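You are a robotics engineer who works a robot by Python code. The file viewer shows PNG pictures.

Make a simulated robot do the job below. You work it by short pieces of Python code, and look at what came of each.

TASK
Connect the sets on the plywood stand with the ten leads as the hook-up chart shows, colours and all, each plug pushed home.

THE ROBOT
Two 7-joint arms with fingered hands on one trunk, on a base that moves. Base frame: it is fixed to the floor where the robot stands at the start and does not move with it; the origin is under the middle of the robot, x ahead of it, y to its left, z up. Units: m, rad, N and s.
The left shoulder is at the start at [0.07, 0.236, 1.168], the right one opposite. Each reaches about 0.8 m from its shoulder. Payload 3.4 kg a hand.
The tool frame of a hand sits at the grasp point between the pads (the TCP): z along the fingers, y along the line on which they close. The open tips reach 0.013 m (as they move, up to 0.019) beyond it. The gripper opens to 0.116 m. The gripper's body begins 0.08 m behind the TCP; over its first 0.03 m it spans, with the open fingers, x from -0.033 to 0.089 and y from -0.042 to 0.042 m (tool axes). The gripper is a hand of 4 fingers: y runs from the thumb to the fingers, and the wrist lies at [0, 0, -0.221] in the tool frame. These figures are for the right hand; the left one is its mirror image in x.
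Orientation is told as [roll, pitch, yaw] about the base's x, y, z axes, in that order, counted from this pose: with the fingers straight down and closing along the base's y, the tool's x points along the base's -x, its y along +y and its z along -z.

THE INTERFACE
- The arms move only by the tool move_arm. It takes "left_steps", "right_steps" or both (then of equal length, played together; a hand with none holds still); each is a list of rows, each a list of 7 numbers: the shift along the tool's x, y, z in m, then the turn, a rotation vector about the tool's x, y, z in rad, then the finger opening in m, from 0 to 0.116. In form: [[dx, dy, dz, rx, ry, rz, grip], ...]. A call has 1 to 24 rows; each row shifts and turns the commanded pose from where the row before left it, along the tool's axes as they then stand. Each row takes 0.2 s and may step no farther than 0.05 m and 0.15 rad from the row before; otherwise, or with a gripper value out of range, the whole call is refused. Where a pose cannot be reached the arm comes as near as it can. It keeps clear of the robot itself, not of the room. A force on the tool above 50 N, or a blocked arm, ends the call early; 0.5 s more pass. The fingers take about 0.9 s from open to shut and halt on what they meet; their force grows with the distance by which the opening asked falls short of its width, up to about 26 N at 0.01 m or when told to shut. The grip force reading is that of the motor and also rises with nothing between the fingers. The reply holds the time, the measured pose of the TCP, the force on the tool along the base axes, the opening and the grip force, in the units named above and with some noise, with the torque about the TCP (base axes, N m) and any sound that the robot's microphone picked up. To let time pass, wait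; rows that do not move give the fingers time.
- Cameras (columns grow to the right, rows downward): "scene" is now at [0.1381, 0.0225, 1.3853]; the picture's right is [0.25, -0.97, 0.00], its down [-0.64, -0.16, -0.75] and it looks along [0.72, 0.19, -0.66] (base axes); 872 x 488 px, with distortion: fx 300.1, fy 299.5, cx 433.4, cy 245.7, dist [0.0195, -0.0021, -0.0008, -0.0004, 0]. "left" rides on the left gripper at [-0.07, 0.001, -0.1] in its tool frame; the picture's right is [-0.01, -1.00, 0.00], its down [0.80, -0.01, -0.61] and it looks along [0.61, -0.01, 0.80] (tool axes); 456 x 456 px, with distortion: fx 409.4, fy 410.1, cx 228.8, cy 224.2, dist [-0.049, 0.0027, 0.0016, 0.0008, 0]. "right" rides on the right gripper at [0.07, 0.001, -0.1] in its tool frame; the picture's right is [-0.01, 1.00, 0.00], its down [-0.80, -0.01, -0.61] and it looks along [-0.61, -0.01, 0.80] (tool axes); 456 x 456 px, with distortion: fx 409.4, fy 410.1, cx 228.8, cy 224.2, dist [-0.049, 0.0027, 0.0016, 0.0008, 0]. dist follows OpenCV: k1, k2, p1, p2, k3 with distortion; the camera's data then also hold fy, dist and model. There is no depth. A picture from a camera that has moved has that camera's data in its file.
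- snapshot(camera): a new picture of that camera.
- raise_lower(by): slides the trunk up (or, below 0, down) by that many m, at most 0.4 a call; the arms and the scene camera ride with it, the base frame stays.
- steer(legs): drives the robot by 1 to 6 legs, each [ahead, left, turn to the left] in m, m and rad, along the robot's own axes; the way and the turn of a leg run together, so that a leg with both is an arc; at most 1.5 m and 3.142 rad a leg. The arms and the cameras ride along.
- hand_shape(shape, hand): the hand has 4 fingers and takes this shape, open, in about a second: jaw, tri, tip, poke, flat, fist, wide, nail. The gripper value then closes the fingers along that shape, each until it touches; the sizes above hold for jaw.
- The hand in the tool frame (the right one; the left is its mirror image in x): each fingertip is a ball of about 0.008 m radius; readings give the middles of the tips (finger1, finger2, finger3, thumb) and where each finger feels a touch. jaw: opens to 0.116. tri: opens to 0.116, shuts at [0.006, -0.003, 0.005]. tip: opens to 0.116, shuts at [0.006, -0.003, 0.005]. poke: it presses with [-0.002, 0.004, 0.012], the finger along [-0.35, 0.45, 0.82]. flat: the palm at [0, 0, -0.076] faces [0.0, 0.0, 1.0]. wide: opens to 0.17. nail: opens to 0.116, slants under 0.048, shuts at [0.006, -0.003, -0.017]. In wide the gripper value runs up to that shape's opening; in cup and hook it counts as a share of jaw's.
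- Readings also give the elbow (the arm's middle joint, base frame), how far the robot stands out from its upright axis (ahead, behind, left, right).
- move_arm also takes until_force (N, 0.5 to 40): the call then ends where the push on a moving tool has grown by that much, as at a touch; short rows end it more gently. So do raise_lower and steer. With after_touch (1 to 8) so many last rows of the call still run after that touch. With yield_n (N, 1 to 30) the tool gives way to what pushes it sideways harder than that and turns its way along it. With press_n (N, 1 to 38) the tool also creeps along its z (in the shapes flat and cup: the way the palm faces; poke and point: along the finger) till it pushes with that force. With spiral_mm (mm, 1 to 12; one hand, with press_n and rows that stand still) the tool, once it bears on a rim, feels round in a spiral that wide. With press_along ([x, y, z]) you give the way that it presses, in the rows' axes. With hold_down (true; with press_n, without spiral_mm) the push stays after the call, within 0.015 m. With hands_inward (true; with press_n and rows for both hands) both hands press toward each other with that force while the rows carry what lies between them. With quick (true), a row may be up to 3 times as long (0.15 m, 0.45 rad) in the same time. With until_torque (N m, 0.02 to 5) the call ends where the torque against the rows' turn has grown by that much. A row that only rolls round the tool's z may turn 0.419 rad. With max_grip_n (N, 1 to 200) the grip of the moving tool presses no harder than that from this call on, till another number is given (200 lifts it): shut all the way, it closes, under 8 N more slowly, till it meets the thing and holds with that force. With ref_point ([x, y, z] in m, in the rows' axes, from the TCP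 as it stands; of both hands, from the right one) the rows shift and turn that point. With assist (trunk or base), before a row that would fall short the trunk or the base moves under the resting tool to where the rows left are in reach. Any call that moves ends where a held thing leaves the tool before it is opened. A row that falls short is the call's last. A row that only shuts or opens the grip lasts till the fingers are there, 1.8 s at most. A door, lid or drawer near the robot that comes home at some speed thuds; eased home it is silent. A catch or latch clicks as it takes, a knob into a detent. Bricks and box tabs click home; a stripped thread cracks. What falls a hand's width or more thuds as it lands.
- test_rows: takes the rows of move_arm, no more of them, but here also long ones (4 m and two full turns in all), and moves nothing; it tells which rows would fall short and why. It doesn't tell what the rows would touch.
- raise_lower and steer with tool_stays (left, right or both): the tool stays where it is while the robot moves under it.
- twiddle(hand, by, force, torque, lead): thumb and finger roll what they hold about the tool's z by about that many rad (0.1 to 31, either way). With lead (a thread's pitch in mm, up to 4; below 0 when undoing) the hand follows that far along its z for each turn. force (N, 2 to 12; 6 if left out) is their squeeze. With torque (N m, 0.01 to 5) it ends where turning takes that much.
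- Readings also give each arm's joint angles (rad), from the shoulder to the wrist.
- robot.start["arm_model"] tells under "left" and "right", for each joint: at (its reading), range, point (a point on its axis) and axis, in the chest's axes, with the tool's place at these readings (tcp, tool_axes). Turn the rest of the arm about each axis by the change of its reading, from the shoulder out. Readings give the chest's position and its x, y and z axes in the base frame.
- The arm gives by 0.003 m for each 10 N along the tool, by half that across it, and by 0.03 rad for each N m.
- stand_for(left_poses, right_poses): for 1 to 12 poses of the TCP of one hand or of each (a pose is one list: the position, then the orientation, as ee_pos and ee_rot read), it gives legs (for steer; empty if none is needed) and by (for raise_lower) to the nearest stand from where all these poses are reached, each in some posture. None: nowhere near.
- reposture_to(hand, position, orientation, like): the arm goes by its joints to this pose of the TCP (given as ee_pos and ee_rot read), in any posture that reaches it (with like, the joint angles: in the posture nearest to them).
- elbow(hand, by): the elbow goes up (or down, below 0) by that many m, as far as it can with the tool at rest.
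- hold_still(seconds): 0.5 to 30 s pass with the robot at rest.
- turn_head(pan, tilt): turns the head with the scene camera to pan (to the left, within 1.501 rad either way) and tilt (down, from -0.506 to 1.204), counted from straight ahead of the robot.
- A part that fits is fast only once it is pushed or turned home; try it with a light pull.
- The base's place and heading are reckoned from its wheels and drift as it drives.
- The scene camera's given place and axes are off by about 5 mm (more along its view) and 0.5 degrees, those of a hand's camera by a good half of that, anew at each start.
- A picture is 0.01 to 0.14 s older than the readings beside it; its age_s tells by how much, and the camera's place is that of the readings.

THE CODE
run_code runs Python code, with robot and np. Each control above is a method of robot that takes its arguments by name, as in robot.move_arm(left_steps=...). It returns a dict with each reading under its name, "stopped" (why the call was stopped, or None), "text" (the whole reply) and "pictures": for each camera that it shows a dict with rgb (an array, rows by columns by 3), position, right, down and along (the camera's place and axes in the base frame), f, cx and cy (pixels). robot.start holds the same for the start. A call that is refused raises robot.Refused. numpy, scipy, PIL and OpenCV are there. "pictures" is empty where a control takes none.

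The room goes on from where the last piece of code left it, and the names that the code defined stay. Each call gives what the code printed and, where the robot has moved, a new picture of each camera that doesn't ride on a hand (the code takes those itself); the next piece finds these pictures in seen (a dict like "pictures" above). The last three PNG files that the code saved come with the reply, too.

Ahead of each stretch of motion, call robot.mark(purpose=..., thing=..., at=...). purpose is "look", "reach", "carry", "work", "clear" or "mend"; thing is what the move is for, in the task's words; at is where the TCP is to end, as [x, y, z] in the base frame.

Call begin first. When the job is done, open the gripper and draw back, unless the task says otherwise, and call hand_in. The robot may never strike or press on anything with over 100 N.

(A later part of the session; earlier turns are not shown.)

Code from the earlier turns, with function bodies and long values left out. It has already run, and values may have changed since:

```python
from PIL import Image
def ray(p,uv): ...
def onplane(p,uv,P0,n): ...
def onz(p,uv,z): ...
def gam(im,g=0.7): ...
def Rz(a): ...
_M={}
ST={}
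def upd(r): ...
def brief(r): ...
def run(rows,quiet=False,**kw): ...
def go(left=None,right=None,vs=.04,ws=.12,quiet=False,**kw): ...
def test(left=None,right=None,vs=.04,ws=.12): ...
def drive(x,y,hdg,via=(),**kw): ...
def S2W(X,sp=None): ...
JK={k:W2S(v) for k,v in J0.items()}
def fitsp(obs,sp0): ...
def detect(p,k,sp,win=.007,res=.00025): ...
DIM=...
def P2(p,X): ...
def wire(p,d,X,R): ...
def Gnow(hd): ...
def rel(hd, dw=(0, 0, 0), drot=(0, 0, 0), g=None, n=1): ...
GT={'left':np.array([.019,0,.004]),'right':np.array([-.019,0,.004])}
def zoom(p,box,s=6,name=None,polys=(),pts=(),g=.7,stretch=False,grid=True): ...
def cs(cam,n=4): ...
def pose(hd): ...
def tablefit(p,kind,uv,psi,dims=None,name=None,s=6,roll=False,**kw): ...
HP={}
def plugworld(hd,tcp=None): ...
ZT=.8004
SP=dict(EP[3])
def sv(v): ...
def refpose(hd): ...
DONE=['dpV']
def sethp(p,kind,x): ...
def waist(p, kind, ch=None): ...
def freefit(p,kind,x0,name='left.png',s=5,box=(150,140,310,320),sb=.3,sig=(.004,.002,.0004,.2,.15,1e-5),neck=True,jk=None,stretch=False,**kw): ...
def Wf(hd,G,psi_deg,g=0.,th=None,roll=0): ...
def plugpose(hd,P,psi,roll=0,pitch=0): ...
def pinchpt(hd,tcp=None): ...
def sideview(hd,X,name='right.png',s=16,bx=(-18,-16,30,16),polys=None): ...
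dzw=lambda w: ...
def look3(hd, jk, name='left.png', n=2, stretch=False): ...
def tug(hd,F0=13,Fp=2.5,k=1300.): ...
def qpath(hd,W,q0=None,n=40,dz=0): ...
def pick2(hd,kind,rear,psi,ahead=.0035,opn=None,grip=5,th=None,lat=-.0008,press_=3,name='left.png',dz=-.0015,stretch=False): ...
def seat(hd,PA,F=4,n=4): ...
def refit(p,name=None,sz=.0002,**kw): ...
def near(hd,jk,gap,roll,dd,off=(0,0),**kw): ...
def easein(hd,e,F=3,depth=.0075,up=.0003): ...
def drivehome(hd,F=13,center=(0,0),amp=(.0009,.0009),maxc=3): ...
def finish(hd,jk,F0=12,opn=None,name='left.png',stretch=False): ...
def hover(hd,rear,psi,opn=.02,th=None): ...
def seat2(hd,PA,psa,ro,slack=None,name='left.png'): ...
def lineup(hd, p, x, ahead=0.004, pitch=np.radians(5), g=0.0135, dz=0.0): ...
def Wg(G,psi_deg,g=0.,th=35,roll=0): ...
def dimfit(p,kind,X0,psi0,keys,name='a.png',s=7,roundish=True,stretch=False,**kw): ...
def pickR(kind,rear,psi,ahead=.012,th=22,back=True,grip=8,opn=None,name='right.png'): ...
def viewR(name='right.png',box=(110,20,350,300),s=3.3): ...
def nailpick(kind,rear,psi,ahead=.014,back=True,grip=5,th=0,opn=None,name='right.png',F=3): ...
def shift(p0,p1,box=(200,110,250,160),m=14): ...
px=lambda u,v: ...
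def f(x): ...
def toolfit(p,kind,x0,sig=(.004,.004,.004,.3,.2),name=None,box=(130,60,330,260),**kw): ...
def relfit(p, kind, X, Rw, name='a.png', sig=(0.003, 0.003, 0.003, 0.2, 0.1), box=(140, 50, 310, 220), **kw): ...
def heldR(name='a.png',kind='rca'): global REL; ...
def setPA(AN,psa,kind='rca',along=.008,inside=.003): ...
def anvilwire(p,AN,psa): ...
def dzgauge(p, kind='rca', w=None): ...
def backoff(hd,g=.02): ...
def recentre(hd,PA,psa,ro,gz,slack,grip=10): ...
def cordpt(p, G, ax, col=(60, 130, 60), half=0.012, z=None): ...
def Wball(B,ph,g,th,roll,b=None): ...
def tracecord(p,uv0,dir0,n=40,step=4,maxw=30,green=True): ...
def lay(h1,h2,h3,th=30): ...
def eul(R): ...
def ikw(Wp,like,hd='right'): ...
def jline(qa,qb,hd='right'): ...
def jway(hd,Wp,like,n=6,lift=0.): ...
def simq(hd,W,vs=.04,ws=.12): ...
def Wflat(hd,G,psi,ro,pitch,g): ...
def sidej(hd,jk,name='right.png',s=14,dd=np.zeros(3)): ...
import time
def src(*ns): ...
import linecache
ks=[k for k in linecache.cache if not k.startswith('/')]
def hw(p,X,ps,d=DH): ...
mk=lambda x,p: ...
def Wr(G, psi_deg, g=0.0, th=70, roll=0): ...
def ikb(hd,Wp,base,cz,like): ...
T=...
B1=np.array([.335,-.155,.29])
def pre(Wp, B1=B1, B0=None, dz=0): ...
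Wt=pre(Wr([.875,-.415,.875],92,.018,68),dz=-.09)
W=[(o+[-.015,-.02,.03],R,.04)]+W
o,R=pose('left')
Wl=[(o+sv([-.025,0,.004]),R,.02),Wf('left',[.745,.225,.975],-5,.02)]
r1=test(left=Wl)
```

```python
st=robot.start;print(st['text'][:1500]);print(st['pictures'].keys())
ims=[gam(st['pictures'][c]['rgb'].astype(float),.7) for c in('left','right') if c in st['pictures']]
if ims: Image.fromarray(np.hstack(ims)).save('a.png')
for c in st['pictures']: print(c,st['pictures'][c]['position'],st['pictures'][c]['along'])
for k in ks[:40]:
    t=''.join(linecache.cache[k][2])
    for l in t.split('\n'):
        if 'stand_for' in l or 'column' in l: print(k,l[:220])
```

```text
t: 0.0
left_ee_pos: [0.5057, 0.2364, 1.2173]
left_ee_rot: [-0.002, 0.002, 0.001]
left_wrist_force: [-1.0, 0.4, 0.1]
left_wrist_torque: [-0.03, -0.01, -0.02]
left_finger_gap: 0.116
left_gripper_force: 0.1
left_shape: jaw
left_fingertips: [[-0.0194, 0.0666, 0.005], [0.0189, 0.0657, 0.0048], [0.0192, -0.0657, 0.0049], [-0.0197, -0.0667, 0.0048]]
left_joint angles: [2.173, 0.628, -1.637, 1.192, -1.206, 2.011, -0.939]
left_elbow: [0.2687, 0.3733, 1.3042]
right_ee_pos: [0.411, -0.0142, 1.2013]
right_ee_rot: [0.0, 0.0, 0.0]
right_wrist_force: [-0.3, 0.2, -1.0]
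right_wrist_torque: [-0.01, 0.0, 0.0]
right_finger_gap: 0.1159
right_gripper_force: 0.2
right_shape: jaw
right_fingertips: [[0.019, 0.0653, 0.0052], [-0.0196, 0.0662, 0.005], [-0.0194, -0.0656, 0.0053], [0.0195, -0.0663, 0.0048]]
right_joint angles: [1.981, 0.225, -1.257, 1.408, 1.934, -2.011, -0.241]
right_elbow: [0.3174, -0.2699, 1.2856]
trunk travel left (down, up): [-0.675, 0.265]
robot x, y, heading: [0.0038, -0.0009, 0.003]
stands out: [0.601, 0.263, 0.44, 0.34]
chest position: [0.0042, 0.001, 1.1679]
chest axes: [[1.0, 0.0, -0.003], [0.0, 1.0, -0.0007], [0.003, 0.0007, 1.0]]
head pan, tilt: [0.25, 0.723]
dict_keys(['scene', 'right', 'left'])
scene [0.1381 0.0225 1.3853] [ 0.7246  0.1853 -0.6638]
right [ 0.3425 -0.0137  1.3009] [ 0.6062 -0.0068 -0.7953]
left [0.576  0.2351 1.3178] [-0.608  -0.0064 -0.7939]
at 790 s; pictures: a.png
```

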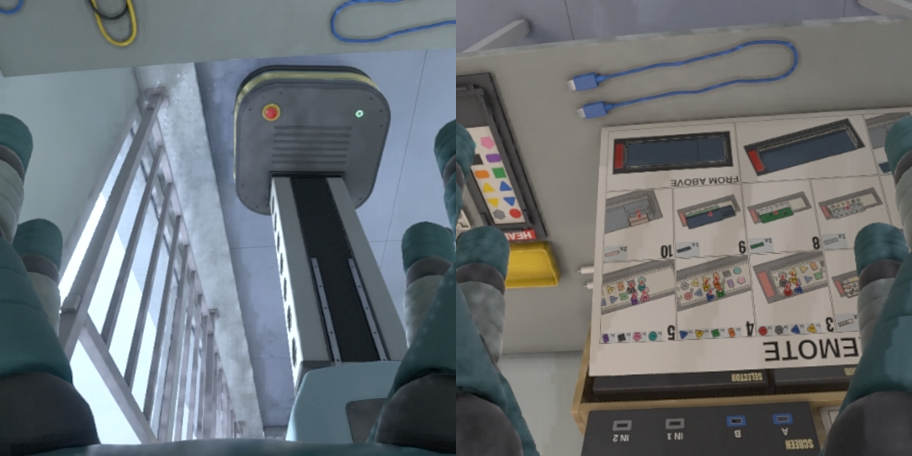

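```python
def marg(hd,q):
    rg=_M[hd][5];m=np.minimum(q-rg[:,0],rg[:,1]-q);m[3]=min(q[3]-.3,rg[3,1]-q[3]);return m.min()
TR={'gfar':T['gfar'],'R1in':Wr([.985,-.56,.808],85),'R2':T['R2'],'tuOUT':T['tuOUT'],'selIN2':T['selIN2'],'tuRem':T['tuRem']}
WL=lambda k:Wf('left',S2W(JK[k]+[-.024,0,0]),4.6,th=75)
TL={'hubB':WL('hubB'),'selIN1':WL('selIN1'),'cvOUT':WL('cvOUT'),'anvil':Wf('left',[.72,.338,.816],-10,th=76,roll=14),'pick':Wf('left',[.70,-.02,.808],-40,th=70)}
LK={'right':([.6,.7,-.6,1.2,2.1,-1.4,0.],[.6,.1,-1.,1.5,2.4,1.5,0.]),'left':([.4,1.,-1.1,1.9,-.7,-.9,-2.7],)}
def bestq(hd,Wp,base,czs=(1.1,1.2,1.3)):
    out=(-9,None,None)
    for cz in czs:
        for like in LK[hd]:
            q,e=ikb(hd,Wp,base,cz,like);m=marg(hd,q) if e<1e-3 else -e*10
            if m>out[0]: out=(m,cz,q)
    return out
t0=time.time()
for base in[(.335,-.155,.29),(.38,-.2,.29),(.42,-.2,.29),(.40,-.22,.45),(.42,-.25,.45),(.40,-.25,.6),(.44,-.25,.6),(.42,-.2,.6)]:
    print(base,' '.join('%s %.2f@%.1f'%((k,)+bestq(hd,Wp,base)[:2]) for hd,TT in(('right',TR),('left',TL)) for k,Wp in TT.items()))
print(time.time()-t0)
```

```text
(0.335, -0.155, 0.29) gfar 0.40@1.1 R1in -1.01@1.1 R2 0.50@1.2 tuOUT 0.49@1.2 selIN2 0.46@1.3 tuRem 0.14@1.1 hubB 0.15@1.3 selIN1 0.00@1.1 cvOUT 0.58@1.3 anvil 0.92@1.2 pick 0.70@1.3
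(0.38, -0.2, 0.29) gfar 0.57@1.2 R1in -0.42@1.1 R2 0.29@1.2 tuOUT 0.36@1.2 selIN2 0.29@1.2 tuRem -0.02@1.1 hubB 0.37@1.3 selIN1 0.01@1.3 cvOUT 0.86@1.3 anvil 0.80@1.2 pick 0.61@1.3
(0.42, -0.2, 0.29) gfar 0.51@1.1 R1in 0.05@1.1 R2 0.45@1.3 tuOUT 0.34@1.2 selIN2 0.27@1.3 tuRem -0.13@1.1 hubB 0.46@1.3 selIN1 0.05@1.3 cvOUT 0.77@1.3 anvil 0.82@1.2 pick 0.63@1.3
(0.4, -0.22, 0.45) gfar 0.75@1.2 R1in 0.19@1.1 R2 0.50@1.3 tuOUT 0.38@1.2 selIN2 0.35@1.3 tuRem 0.03@1.1 hubB 0.29@1.3 selIN1 0.00@1.1 cvOUT 0.98@1.3 anvil 0.63@1.2 pick 0.50@1.2
(0.42, -0.25, 0.45) gfar 0.77@1.2 R1in 0.47@1.1 R2 0.41@1.3 tuOUT 0.30@1.2 selIN2 0.22@1.3 tuRem -0.12@1.1 hubB 0.48@1.3 selIN1 0.03@1.3 cvOUT 1.03@1.3 anvil 0.56@1.2 pick 0.44@1.2
(0.4, -0.25, 0.6) gfar 0.87@1.2 R1in 0.34@1.1 R2 0.47@1.3 tuOUT 0.35@1.3 selIN2 0.33@1.3 tuRem 0.08@1.1 hubB 0.24@1.3 selIN1 0.00@1.1 cvOUT 0.21@1.2 anvil 0.43@1.1 pick 0.25@1.1
(0.44, -0.25, 0.6) gfar 0.92@1.2 R1in 0.36@1.1 R2 0.42@1.3 tuOUT 0.31@1.3 selIN2 0.26@1.3 tuRem 0.03@1.1 hubB 0.34@1.3 selIN1 0.00@1.1 cvOUT 0.23@1.2 anvil 0.49@1.2 pick 0.21@1.2
(0.42, -0.2, 0.6) gfar 0.74@1.2 R1in 0.08@1.1 R2 0.56@1.3 tuOUT 0.42@1.3 selIN2 0.25@1.3 tuRem 0.21@1.2 hubB 0.12@1.3 selIN1 0.00@1.1 cvOUT 0.10@1.2 anvil 0.60@1.2 pick 0.32@1.3
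9.927048921585083
at 790 s; pictures: none, as the robot has not moved
```

```python
robot.mark(purpose='reach',thing='second green lead',at=[.868,-.41,.895])
t0=ST['t'];r=drive(*B1);print(r['t']-t0,r['text'].split('\n')[-1])
if not r['stopped']:
    r=upd(robot.raise_lower(by=-.075));brief(r);print(r['chest position'])
S=cs('scene',12);pR=cs('right',6);pL_=cs('left',6)
zoom(pR,(0,0,456,456),2.2,'right.png');zoom(pL_,(0,0,456,456),2,'left.png')
```

```text
base [0.3395, -0.1561, 0.282] None
2.2999999999999545 head pan, tilt: [-0.698, 0.801]
t=793.8 stopped=None
 l p=[0.711, 0.2613, 0.9188] e=[0.005, -1.256, 0.185] F=[-0.1, -0.2, 0.9] gap=0.0189 gf=0.0 elb=[0.276, 0.3578, 1.1348] q=[0.74, 1.63, -1.44, 2.42, -0.55, -0.78, -2.78]
 r p=[0.8706, -0.4171, 0.9086] e=[0.0, 1.188, -1.546] F=[0.3, 0.4, 0.1] gap=0.0176 gf=0.0 elb=[0.5962, -0.6053, 1.1152] q=[0.99, 1.46, -1.42, 1.24, 2.88, -1.4, -0.39]
[0.3417, -0.1549, 1.1456]
at 794 s; pictures: scene, right.png, left.png
```

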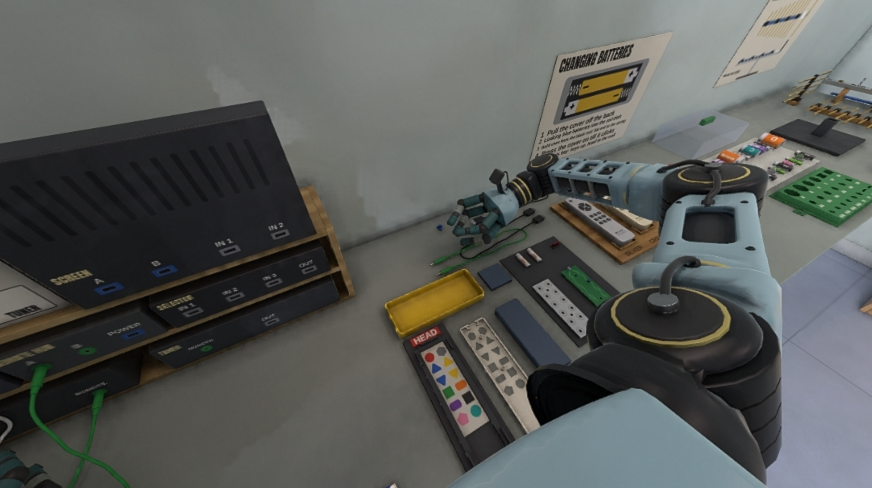

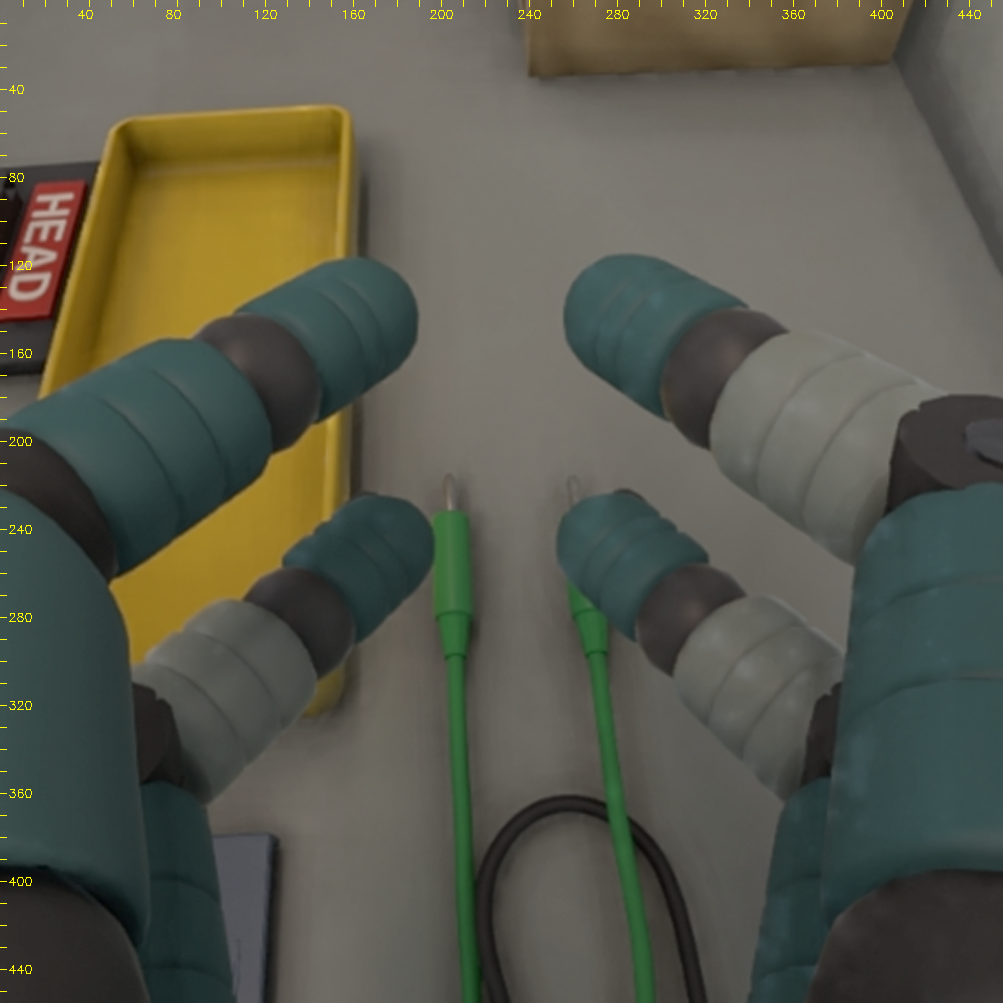

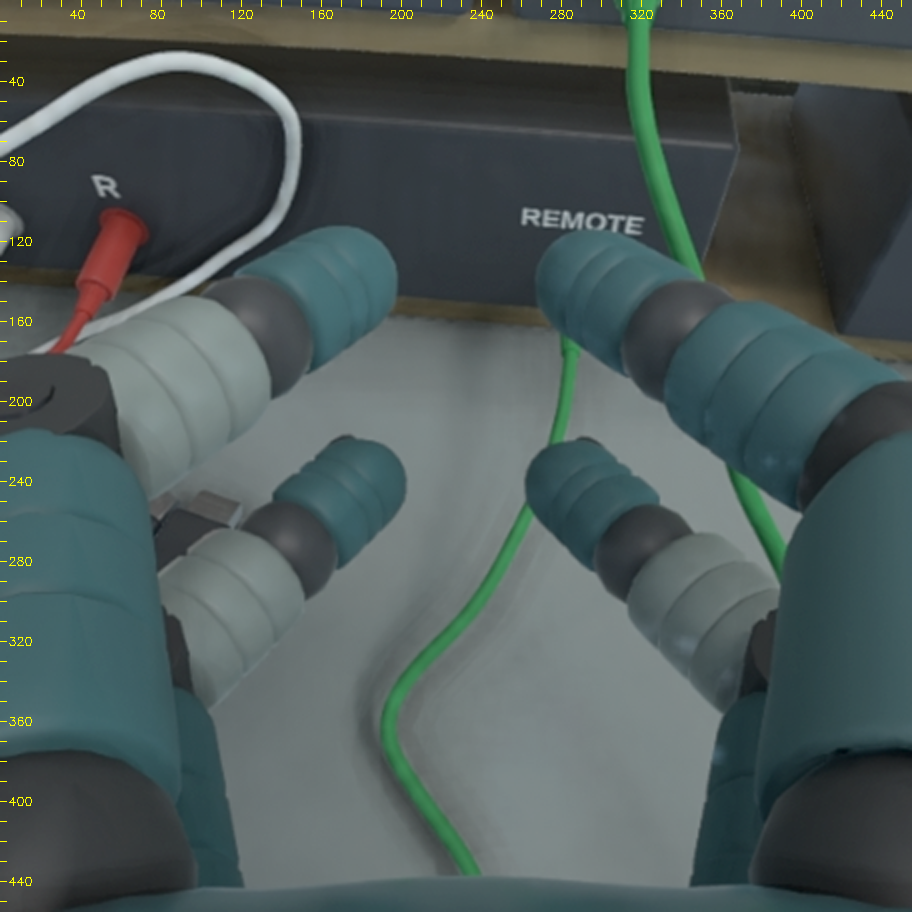

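```python
obs=[]
for k in JK:
    if k in DONE: continue
    d=detect(S,k,SP,win=.012)
    if d: print(k,np.round(d[0],1),'%.2f'%d[1],np.round(np.array(d[2])*1e3,1))
    if d and d[1]>.55: obs.append((S,k,d[0]))
sp,res=fitsp(obs,SP);print(SP,sp,np.round(res,2).tolist())
Xn,pn=tablefit(pR,'green',(207,278),np.radians(92),wins=(4,3,2,1.5))
Xf,pf=tablefit(pR,'green',(267,278),np.radians(93),wins=(4,3,2,1.5))
zoom(pR,(140,190,300,340),6,'a.png',wire(pR,DIM['green'],Xn,Rz(pn))+wire(pR,DIM['green'],Xf,Rz(pf)),stretch=True)
zoom(S,(370,240,520,350),7,'b.png')
```

```text
scrA [108.7 288.1] 0.95 [-0.4  0.1]
scrB [164.3 270.7] 0.95 [-0.5  0.1]
scrIN1 [229.6 250.1] 0.97 [-0.3  0. ]
selIN1 [193.  311.9] 0.95 [-0.6  0.1]
selIN2 [234.9 296.5] 0.96 [-0.4  0.1]
selIN3 [273.4 282.3] 0.97 [-0.3  0.1]
selOUT [308.9 269.3] 0.96 [-0.3  0.1]
hubB [ 86.9 350.7] 0.86 [-0.7  0.2]
hubP [132.8 333.9] 0.89 [-0.5  0.1]
tuOUT [271.6 321.3] 0.93 [-0.3  0.1]
tuRem [206.  348.1] 0.90 [-0.7  0.3]
scrIN2 [280. 234.] 0.97 [-0.1  0.2]
{'x': np.float64(0.8378827585863048), 'y': np.float64(0.2454485380929602), 'yaw': np.float64(0.08081323936987884)} {'x': np.float64(0.83820665545783), 'y': np.float64(0.24510302544753965), 'yaw': np.float64(0.08010975025727109)} [[0.02, -0.05], [-0.09, -0.01], [0.04, -0.04], [-0.12, 0.01], [0.03, -0.02], [0.05, -0.03], [0.07, 0.01], [-0.12, 0.01], [-0.03, -0.03], [0.05, -0.05], [-0.1, 0.08], [0.22, -0.01]]
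edges 69 med 0.17 outl 0.03 bias -0.09; green rear [ 0.8594 -0.3951  0.8053] psi 94.0
edges 36 med 0.17 outl 0.08 bias 0.19; green rear [ 0.8933 -0.3944  0.8053] psi 95.3
at 794 s; pictures: a.png, b.png
```

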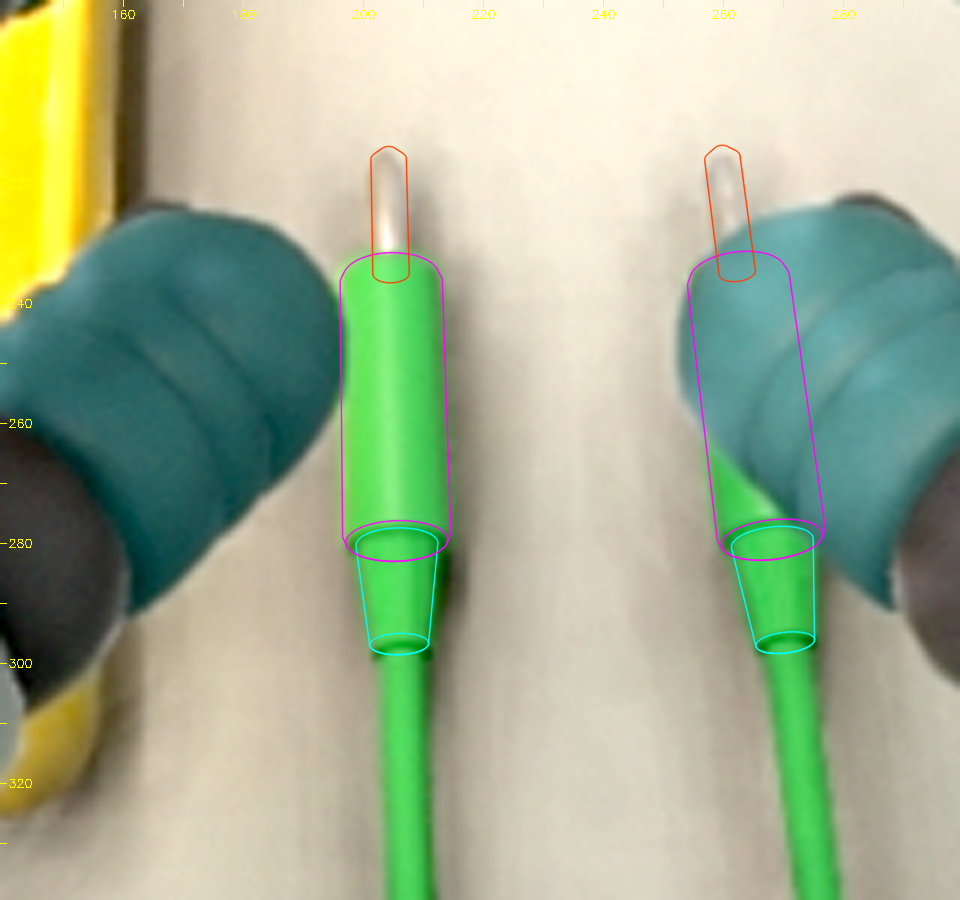

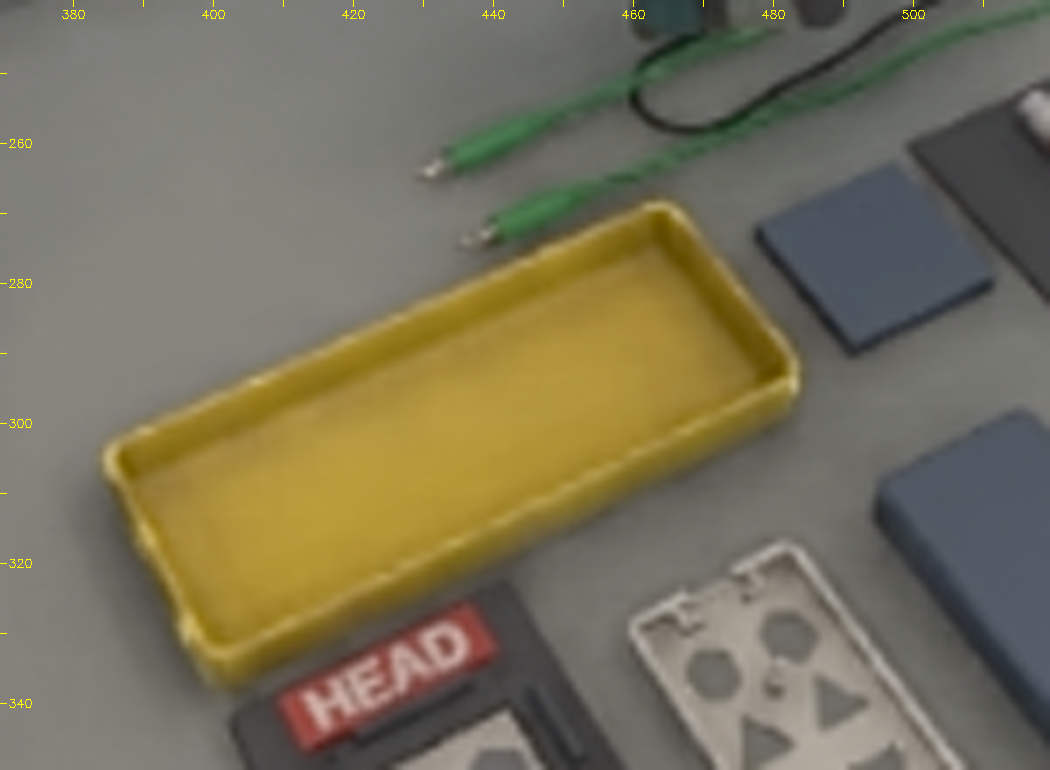

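```python
SP.update(x=(SP['x']+sp['x'])/2,y=(SP['y']+sp['y'])/2,yaw=(SP['yaw']+sp['yaw'])/2)
im=np.hstack([zoom(pR,(125,40,185,130),9,None),zoom(pR,(125,170,185,260),9,None)]);Image.fromarray(im).save('a.png')
for v in(70,90,110,200,210):print(v,pR['rgb'][v,146:166,0])
for u in(400,420,440,455):
    col=S['rgb'][260:310,u].astype(float);i=np.argmax(col[:,0]);print(u,260+i,col[i-2:i+3,0])
```

```text
70 [ 85  81  80  79  79  78  79  84 101 132 145 138 113  86  73  68  64  60  59  58]
90 [117 117 118 115 114 111 111 127 147 148 137 114  87  72  64  61  55  40  31  30]
110 [127 124 125 127 128 128 136 149 149 139 117  90  75  69  67  61  45  30  30  29]
200 [118 119 134 141 142 134 118  96  77  66  60  55  52  42  29  26  27  28  36  48]
210 [116 124 142 144 139 128 107  87  71  64  62  60  53  33  27  26  26  29  38  48]
400 297 [ 99. 128. 150. 128. 121.]
420 306 [162. 163. 164. 163. 163.]
440 300 [158. 159. 160. 160. 159.]
455 293 [152. 153. 154. 154. 154.]
at 794 s; pictures: a.png
```

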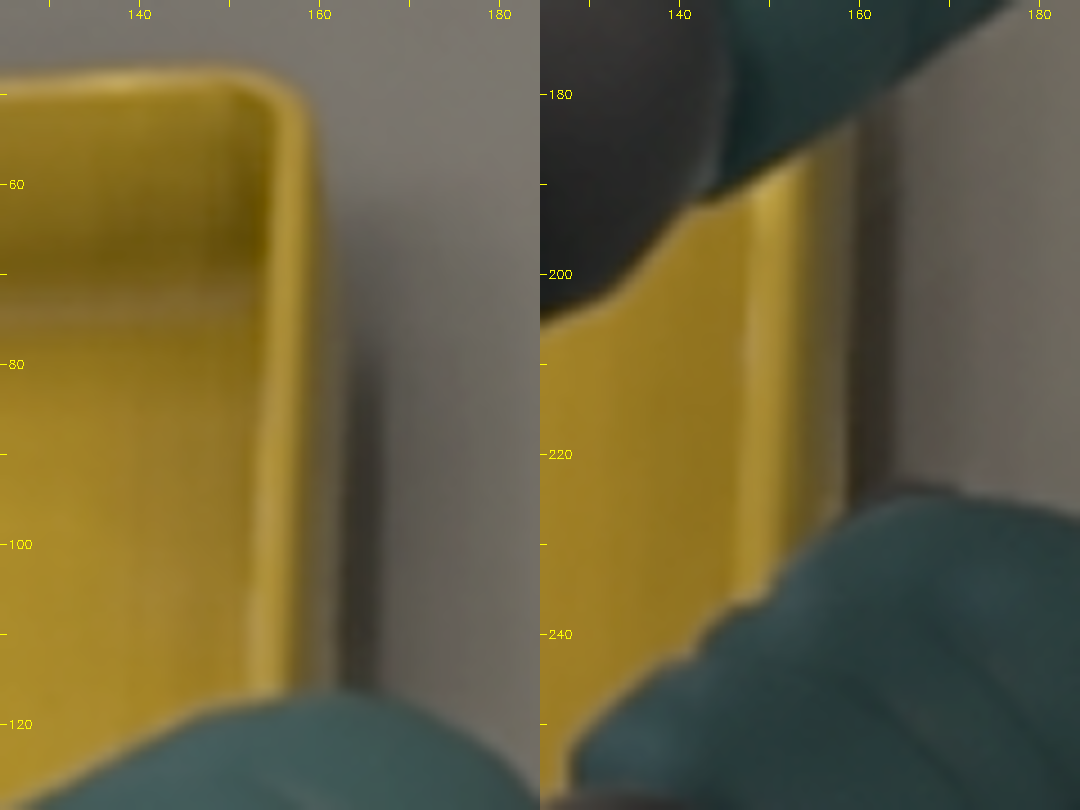

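```python
def plane2(p,a,b):
    o,v1=ray(p,a);o,v2=ray(p,b);n=np.cross(v1,v2);return o,n/np.linalg.norm(n)
for u in(400,420,440,455):
    v0=int(round(301-(u-392)*31.5/68));print(u,v0-3,S['rgb'][v0-3:v0+4,u,0])
o1,n1=plane2(S,(400,296.9),(455,271.3))
RIM=[onplane(pR,uv,o1,n1) for uv in[(156.1,70),(153.8,110),(149.7,200),(149.2,210)]];print(np.round(RIM,4))
print('outer foot',onz(pR,(162,110),ZT),onz(pR,(159,200),ZT))
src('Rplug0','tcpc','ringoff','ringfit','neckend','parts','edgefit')
```

```text
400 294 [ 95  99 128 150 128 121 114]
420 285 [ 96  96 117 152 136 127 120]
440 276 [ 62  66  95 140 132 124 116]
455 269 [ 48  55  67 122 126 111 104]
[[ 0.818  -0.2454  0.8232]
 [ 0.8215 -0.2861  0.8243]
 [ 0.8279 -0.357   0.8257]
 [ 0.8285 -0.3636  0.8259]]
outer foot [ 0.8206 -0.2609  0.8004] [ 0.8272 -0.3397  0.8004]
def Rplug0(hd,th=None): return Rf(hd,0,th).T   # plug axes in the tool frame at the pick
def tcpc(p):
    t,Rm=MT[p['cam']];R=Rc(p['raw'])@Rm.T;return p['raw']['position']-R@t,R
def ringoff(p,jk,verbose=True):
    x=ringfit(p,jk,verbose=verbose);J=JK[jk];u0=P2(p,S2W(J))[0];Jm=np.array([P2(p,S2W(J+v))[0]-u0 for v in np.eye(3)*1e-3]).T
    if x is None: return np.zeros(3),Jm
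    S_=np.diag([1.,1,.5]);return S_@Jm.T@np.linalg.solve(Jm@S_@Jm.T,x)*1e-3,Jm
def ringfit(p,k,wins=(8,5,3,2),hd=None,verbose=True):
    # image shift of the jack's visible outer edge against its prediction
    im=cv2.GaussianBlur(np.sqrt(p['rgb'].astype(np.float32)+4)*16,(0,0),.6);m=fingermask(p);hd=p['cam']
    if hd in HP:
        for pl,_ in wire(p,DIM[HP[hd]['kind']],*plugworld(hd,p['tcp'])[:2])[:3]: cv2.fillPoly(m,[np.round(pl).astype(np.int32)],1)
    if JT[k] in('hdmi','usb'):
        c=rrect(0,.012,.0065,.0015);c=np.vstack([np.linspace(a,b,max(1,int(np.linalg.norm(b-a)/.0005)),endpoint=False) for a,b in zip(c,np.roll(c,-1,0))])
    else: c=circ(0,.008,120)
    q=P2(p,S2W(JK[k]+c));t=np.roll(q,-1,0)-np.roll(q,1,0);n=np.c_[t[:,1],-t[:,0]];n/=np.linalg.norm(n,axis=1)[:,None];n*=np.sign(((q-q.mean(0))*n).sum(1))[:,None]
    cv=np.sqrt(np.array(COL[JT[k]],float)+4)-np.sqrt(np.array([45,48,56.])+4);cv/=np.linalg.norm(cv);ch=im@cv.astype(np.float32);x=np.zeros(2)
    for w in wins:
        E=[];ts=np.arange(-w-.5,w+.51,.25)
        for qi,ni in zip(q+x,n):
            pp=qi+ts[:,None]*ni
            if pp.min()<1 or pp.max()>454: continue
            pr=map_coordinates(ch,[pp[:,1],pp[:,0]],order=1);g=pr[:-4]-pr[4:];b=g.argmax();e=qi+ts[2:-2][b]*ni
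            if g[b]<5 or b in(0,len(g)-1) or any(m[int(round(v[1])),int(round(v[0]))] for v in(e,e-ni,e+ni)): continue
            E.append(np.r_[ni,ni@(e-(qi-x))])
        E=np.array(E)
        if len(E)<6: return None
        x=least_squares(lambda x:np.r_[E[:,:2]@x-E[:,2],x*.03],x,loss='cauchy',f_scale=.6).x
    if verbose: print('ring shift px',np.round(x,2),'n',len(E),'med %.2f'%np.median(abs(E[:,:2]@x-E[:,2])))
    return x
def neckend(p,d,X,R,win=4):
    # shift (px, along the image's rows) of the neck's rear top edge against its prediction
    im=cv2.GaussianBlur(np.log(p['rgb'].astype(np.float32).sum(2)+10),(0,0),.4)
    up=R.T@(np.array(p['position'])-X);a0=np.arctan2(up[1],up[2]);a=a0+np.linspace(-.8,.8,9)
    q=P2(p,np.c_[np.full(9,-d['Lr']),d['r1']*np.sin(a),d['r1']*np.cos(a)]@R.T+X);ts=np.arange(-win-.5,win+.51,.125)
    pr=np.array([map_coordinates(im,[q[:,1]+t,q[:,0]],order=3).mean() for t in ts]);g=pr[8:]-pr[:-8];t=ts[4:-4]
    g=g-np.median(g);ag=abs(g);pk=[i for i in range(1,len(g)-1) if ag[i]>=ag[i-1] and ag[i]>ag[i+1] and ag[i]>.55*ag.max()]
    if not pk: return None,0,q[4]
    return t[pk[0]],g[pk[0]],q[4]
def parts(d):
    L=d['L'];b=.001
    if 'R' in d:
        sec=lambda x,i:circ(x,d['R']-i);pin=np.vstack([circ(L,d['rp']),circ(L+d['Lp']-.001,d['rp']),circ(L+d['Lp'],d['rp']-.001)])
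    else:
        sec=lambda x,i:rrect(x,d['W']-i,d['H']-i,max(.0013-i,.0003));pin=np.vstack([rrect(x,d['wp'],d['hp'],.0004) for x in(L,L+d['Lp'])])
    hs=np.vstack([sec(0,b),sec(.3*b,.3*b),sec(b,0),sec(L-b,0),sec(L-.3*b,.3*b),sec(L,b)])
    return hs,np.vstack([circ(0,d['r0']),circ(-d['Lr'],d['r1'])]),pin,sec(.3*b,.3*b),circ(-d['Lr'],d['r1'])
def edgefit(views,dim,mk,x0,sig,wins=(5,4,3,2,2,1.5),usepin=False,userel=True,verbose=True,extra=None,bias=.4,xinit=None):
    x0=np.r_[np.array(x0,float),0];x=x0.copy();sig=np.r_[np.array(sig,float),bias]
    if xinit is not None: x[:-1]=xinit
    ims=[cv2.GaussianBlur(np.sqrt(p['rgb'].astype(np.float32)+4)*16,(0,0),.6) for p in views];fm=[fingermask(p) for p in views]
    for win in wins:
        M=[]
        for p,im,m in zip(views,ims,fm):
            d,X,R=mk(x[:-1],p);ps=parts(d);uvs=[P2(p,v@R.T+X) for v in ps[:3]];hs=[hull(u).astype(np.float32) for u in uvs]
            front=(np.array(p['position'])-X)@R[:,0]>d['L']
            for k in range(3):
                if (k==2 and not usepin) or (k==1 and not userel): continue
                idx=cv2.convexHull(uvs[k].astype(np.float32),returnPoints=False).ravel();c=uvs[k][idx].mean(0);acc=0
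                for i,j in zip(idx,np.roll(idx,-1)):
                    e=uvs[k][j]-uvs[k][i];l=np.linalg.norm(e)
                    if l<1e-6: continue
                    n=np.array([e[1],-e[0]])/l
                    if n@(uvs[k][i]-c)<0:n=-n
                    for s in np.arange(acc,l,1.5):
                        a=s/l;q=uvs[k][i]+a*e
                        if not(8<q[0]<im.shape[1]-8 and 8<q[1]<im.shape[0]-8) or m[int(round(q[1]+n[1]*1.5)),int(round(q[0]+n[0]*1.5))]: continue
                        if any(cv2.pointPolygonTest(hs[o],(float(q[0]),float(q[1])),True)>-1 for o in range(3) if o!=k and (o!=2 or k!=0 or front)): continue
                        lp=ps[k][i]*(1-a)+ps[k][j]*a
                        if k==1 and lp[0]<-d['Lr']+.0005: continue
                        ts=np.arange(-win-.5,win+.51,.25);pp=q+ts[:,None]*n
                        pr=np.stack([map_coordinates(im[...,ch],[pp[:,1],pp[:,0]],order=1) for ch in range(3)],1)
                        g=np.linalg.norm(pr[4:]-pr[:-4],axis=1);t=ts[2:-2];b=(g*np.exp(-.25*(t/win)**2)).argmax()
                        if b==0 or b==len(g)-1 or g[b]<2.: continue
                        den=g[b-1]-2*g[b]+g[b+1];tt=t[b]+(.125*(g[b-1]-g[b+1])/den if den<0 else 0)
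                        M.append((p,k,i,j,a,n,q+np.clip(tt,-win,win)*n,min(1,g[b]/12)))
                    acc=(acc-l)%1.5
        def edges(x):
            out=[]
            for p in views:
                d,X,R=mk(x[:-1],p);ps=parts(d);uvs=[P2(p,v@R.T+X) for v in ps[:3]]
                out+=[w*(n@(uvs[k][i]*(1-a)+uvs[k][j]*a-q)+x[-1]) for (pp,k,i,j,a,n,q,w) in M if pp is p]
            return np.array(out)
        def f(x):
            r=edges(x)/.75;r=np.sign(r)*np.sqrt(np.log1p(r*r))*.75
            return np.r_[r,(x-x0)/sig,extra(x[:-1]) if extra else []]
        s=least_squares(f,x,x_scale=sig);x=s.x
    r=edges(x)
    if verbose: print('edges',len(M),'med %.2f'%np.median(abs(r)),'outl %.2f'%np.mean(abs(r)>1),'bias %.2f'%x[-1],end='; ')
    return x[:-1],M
at 794 s; pictures: none, as the robot has not moved
```

```python
GT_old=GT['right'].copy();GT['right']=np.array([-.019,0,.004]);hd='right';THING='second green lead, first plug'
o,R=pR['tcp'];print('tips px',P2(pR,[o+R@np.array(t) for t in pR['tips']]).round(1),P2(pR,o+R@GT[hd]))
Wh=hover(hd,Xf,pf,opn=.0175,th=70);r=test(right=[Wh],vs=.03);Q,e=simq(hd,[Wh]);print(np.round(Q[-1],2),e)
robot.mark(purpose='reach',thing=THING,at=Wh[0].tolist())
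r=go(right=[Wh],vs=.025,ws=.1)
p=cs(hd,4);X1,p1=tablefit(p,'green',P2(p,Xf)[0],pf,name='right.png',wins=(7,5,3,2,1.5))
```

```text
tips px [[284.8 145.8]
 [279.3 252.3]
 [175.1 251.3]
 [165.8 148.6]] [[226.8619 250.0979]]
4 rows: every row is in reach
right fingertips at the last pose, as now bent (base frame): [[0.908, -0.388, 0.865], [0.91, -0.401, 0.83], [0.876, -0.404, 0.83], [0.874, -0.39, 0.864]]
[ 0.92  1.14 -1.4   0.84  2.85 -1.54 -0.51] 0.0001717834724155651
t=795.1 stopped=None
 l p=[0.7111, 0.2614, 0.9184] e=[0.008, -1.258, 0.183] F=[0.2, 0.3, -0.4] gap=0.0189 gf=0.2 elb=[0.276, 0.3578, 1.1348] q=[0.74, 1.63, -1.44, 2.42, -0.56, -0.78, -2.78]
 r p=[0.8933, -0.4009, 0.8499] e=[0.007, 1.22, -1.476] F=[-0.3, -0.2, 0.7] gap=0.0176 gf=0.0 elb=[0.6423, -0.5616, 1.0559] q=[0.79, 1.15, -1.18, 0.87, 2.75, -1.55, -0.47]
  >> right joints allow a turn about the tool's z of: [3.491, -2.618]
edges 120 med 0.20 outl 0.02 bias 0.02; green rear [ 0.8929 -0.3929  0.8053] psi 95.3
at 795 s; pictures: scene, right.png
```

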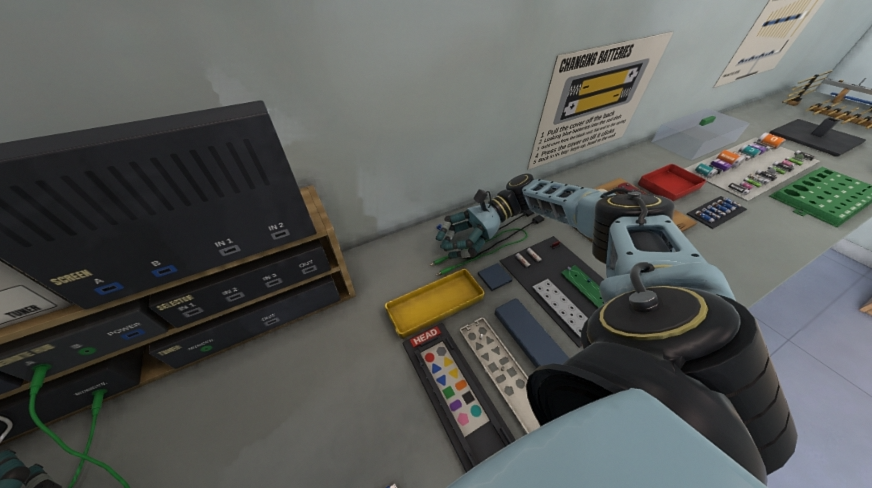

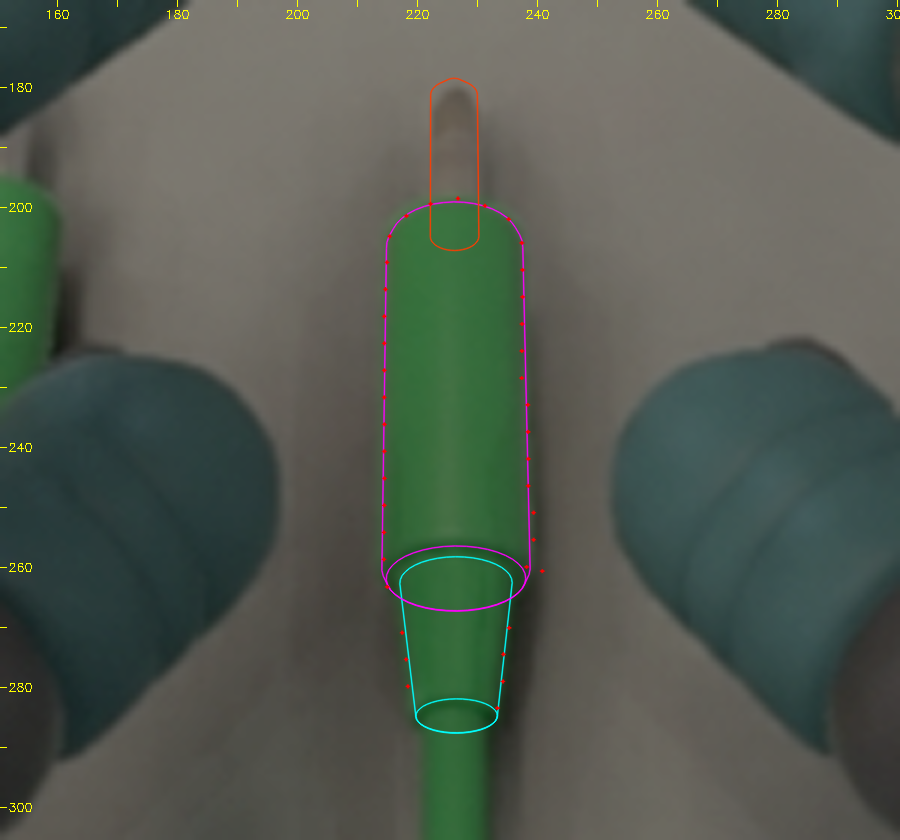

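```python
_waist=waist
def waist(p,kind,ch=None):
    if p['cam']=='right':
        q=dict(p);q['rgb']=np.roll(p['rgb'],(-6,7),(0,1));w,c=_waist(q,kind);return w,c-7
    return _waist(p,kind)
p=pick2(hd,'green',X1,p1,ahead=.0052,th=np.radians(70),press_=4,grip=4,opn=.0145,dz=-.003,name='right.png')
dz=dzgauge(p,'green')
```

```text
off [-0.6 -0.2  0. ] G [ 0.8912 -0.3866  0.8069] [-1.2, 0.3, 4.7] [None, [-0.02, 0.0052, 0.0068], [-0.0204, -0.0082, 0.0098], None] [[0.0193, 0.0068, 0.0045], [-0.0192, 0.0115, 0.0045], [-0.0195, -0.012, 0.0056], [0.0183, -0.0049, 0.0035]] 798.4
neck 3.0 -0.228; edges 119 med 0.32 outl 0.09 bias 0.14; right green ahead,left,dz mm [ 6.62  1.56 -2.73] ypr [-0.9 -0.7 -0. ]
waist 20.7 half-gap 11.75 -> dz -5.3 touch [None, [-0.02, 0.0052, 0.0068], [-0.0204, -0.0082, 0.0098], None]
at 798 s; pictures: scene, right.png
```

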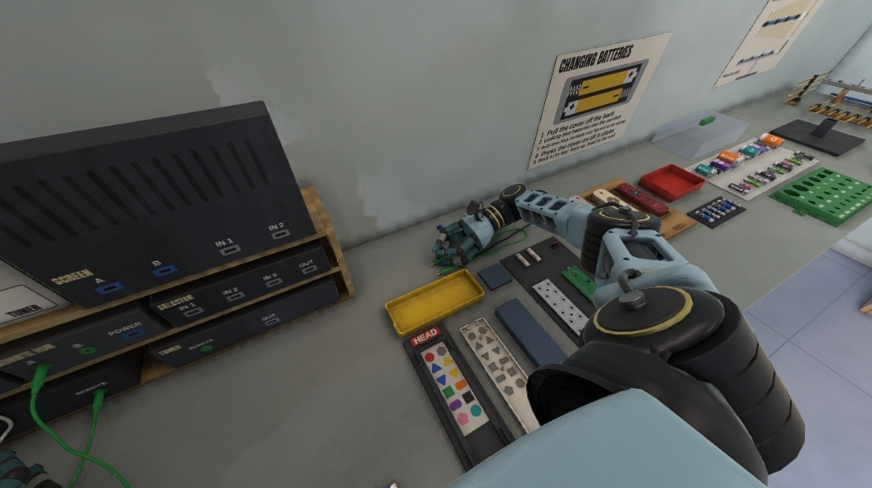

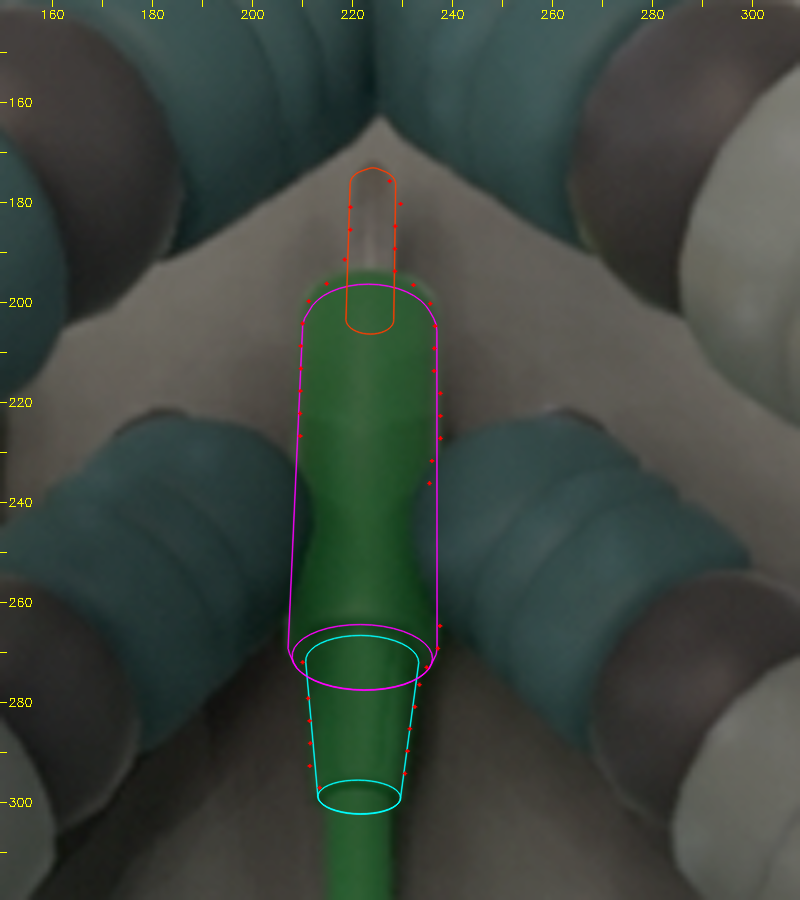

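```python
x=freefit(p,'green',[.0052,.0015,-.002,-.01,-.02],sig=(.003,.002,.0003,.1,.02),sb=.4,usepin=True,neck=False,name=None);sethp(p,'green',x)
prim=np.radians(94.9);rimpt=lambda y:np.array([.8283-(y+.36)*np.tan(prim-np.pi/2),y,.825])
PA=rimpt(-.372)+[0,0,.0049];o,R=pose(hd)
W=[(o+[-.002,.002,.022],R,0.),plugpose(hd,PA+[.02,-.005,.012],prim)+(0.,),plugpose(hd,PA+[0,0,.004],prim)+(0.,)]
r=test(right=W,vs=.02);robot.mark(purpose='carry',thing=THING,at=W[-1][0].tolist())
r=go(right=W,vs=.02,ws=.1,quiet=True);print(Gnow(hd),r['right_wrist_force'],r.get('right_touch'),np.round((PA-pinchpt(hd))*1e3,1))
p=cs(hd,4);dzgauge(p,'green');x=freefit(p,'green',HP[hd]['f'],sig=(.003,.002,.0005,.1,.04),sb=.4,usepin=True,neck=False,name=None);sethp(p,'green',x)
im=zoom(p,(120,150,330,400),4,'right.png',wire(p,DIM['green'],*plugworld(hd,p['tcp'])[:2])+[(P2(p,[rimpt(-.42),rimpt(-.3)]),(255,255,255))],stretch=True)
```

```text
edges 126 med 0.34 outl 0.06 bias 0.10; right green ahead,left,dz mm [ 6.6   1.56 -1.93] ypr [-0.9 -1.8 -0. ]
6 rows: every row is in reach
right fingertips at the last pose, as now bent (base frame): [[0.838, -0.359, 0.871], [0.842, -0.371, 0.835], [0.82, -0.373, 0.835], [0.826, -0.36, 0.87]]
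[ 0.8313 -0.3721  0.8354] [0.2, 0.5, -0.9] [None, [-0.0204, 0.0043, 0.0045], [-0.0193, -0.0042, 0.006], None] [-0.4  0.3 -3.5]
waist 19.1 half-gap 10.95 -> dz -1.9 touch [None, [-0.0204, 0.0043, 0.0045], [-0.0193, -0.0042, 0.006], None]
edges 116 med 0.35 outl 0.06 bias -0.20; right green ahead,left,dz mm [ 6.31  1.18 -2.01] ypr [-0.1 -2.3 -0. ]
at 800 s; pictures: scene, right.png
```

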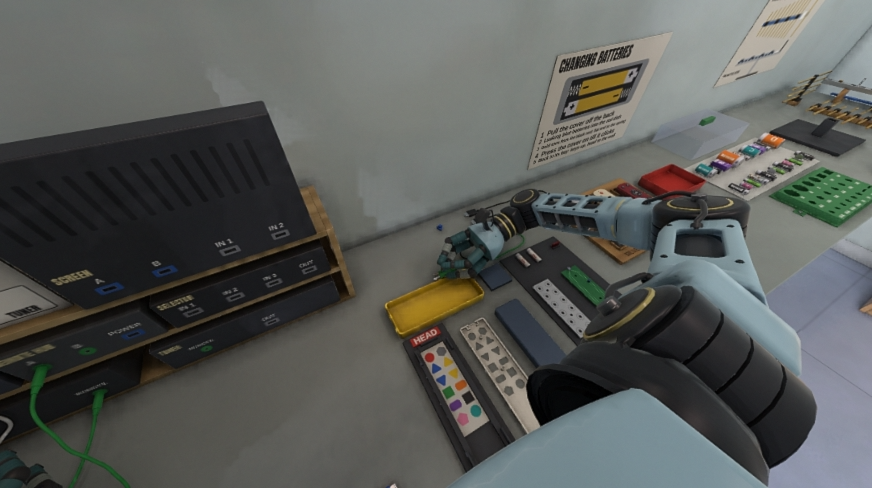

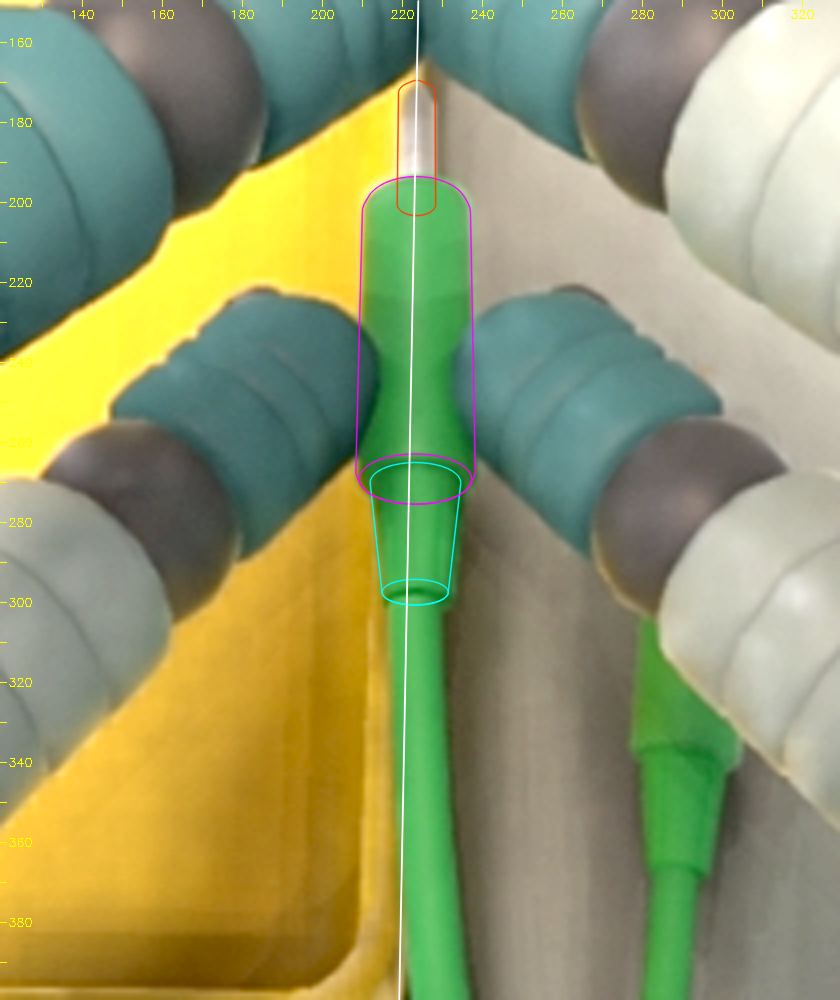

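```python
lf=Rz(prim)[:,1];robot.mark(purpose='work',thing=THING,at=(pose(hd)[0]+lf*.0025-[0,0,.006]).tolist())
G0=Gnow(hd);Wt=Wflat(hd,G0+lf*.0025+[0,0,-.0012],prim,0,np.radians(2),0.)
r=go(right=[Wt],vs=.002,ws=.03,quiet=True);print(np.round((Gnow(hd)-G0)@Rz(prim)*1e3,1))
e=(G0+lf*.0025-Gnow(hd))@lf
r=run({hd:rel(hd,lf*e+[0,0,-.0008])+rel(hd,(0,0,-.005),n=7)},until_force=1.8,max_grip_n=3,quiet=True);print(Gnow(hd),np.round((Gnow(hd)-G0)@Rz(prim)*1e3,1),r['right_wrist_force'],r.get('right_touch'))
p=cs(hd,4);dzgauge(p,'green');x=freefit(p,'green',HP[hd]['f'],sig=(.003,.002,.0005,.1,.04),sb=.4,usepin=True,neck=False,name=None);sethp(p,'green',x)
im=zoom(p,(120,150,330,400),4,'right.png',wire(p,DIM['green'],*plugworld(hd,p['tcp'])[:2])+[(P2(p,[rimpt(-.42)+lf*.002,rimpt(-.3)+lf*.002]),(255,255,255))],stretch=True)
```

```text
[-0.2  1.2 -0.2]
t=803.1 stopped=stopped in row 7 (right hand): the force on the tool changed by as much as was asked; the commanded pose now lies on the row's line, as far along as the tool got
 l p=[0.7112, 0.2615, 0.9183] e=[0.005, -1.257, 0.184] F=[0.7, -0.2, 0.2] gap=0.0189 gf=0.0 elb=[0.2785, 0.3582, 1.139] q=[0.74, 1.63, -1.43, 2.42, -0.55, -0.78, -2.78]
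 r p=[0.8276, -0.3727, 0.8499] e=[0.003, 1.297, -1.477] F=[0.0, -0.3, 0.3] gap=0.0002 gf=3.2 elb=[0.5775, -0.6031, 1.0539] q=[0.12, 1.27, -0.55, 1.31, 2.73, -1.39, -0.44]
  >> right_touch: [-, [-0.0199, 0.0053, 0.0054], [-0.019, -0.0051, 0.0051], -] | right joints allow a turn about the tool's z of: [3.491, -2.793] | stopped in row 7 (right hand): the force on the tool changed by as much as was asked; the commanded pose now lies on the row's line, as far along as the tool got
[ 0.8281 -0.3722  0.8316] [ 0.2  3.1 -3.8] [0.0, -0.3, 0.3] [None, [-0.0199, 0.0053, 0.0054], [-0.019, -0.0051, 0.0051], None]
waist 20.4 half-gap 10.95 -> dz -1.0 touch [None, [-0.0199, 0.0053, 0.0054], [-0.019, -0.0051, 0.0051], None]
edges 118 med 0.32 outl 0.10 bias -0.23; right green ahead,left,dz mm [ 6.35  1.09 -2.21] ypr [ 1.1  0.4 -0. ]
at 803 s; pictures: scene, right.png
```

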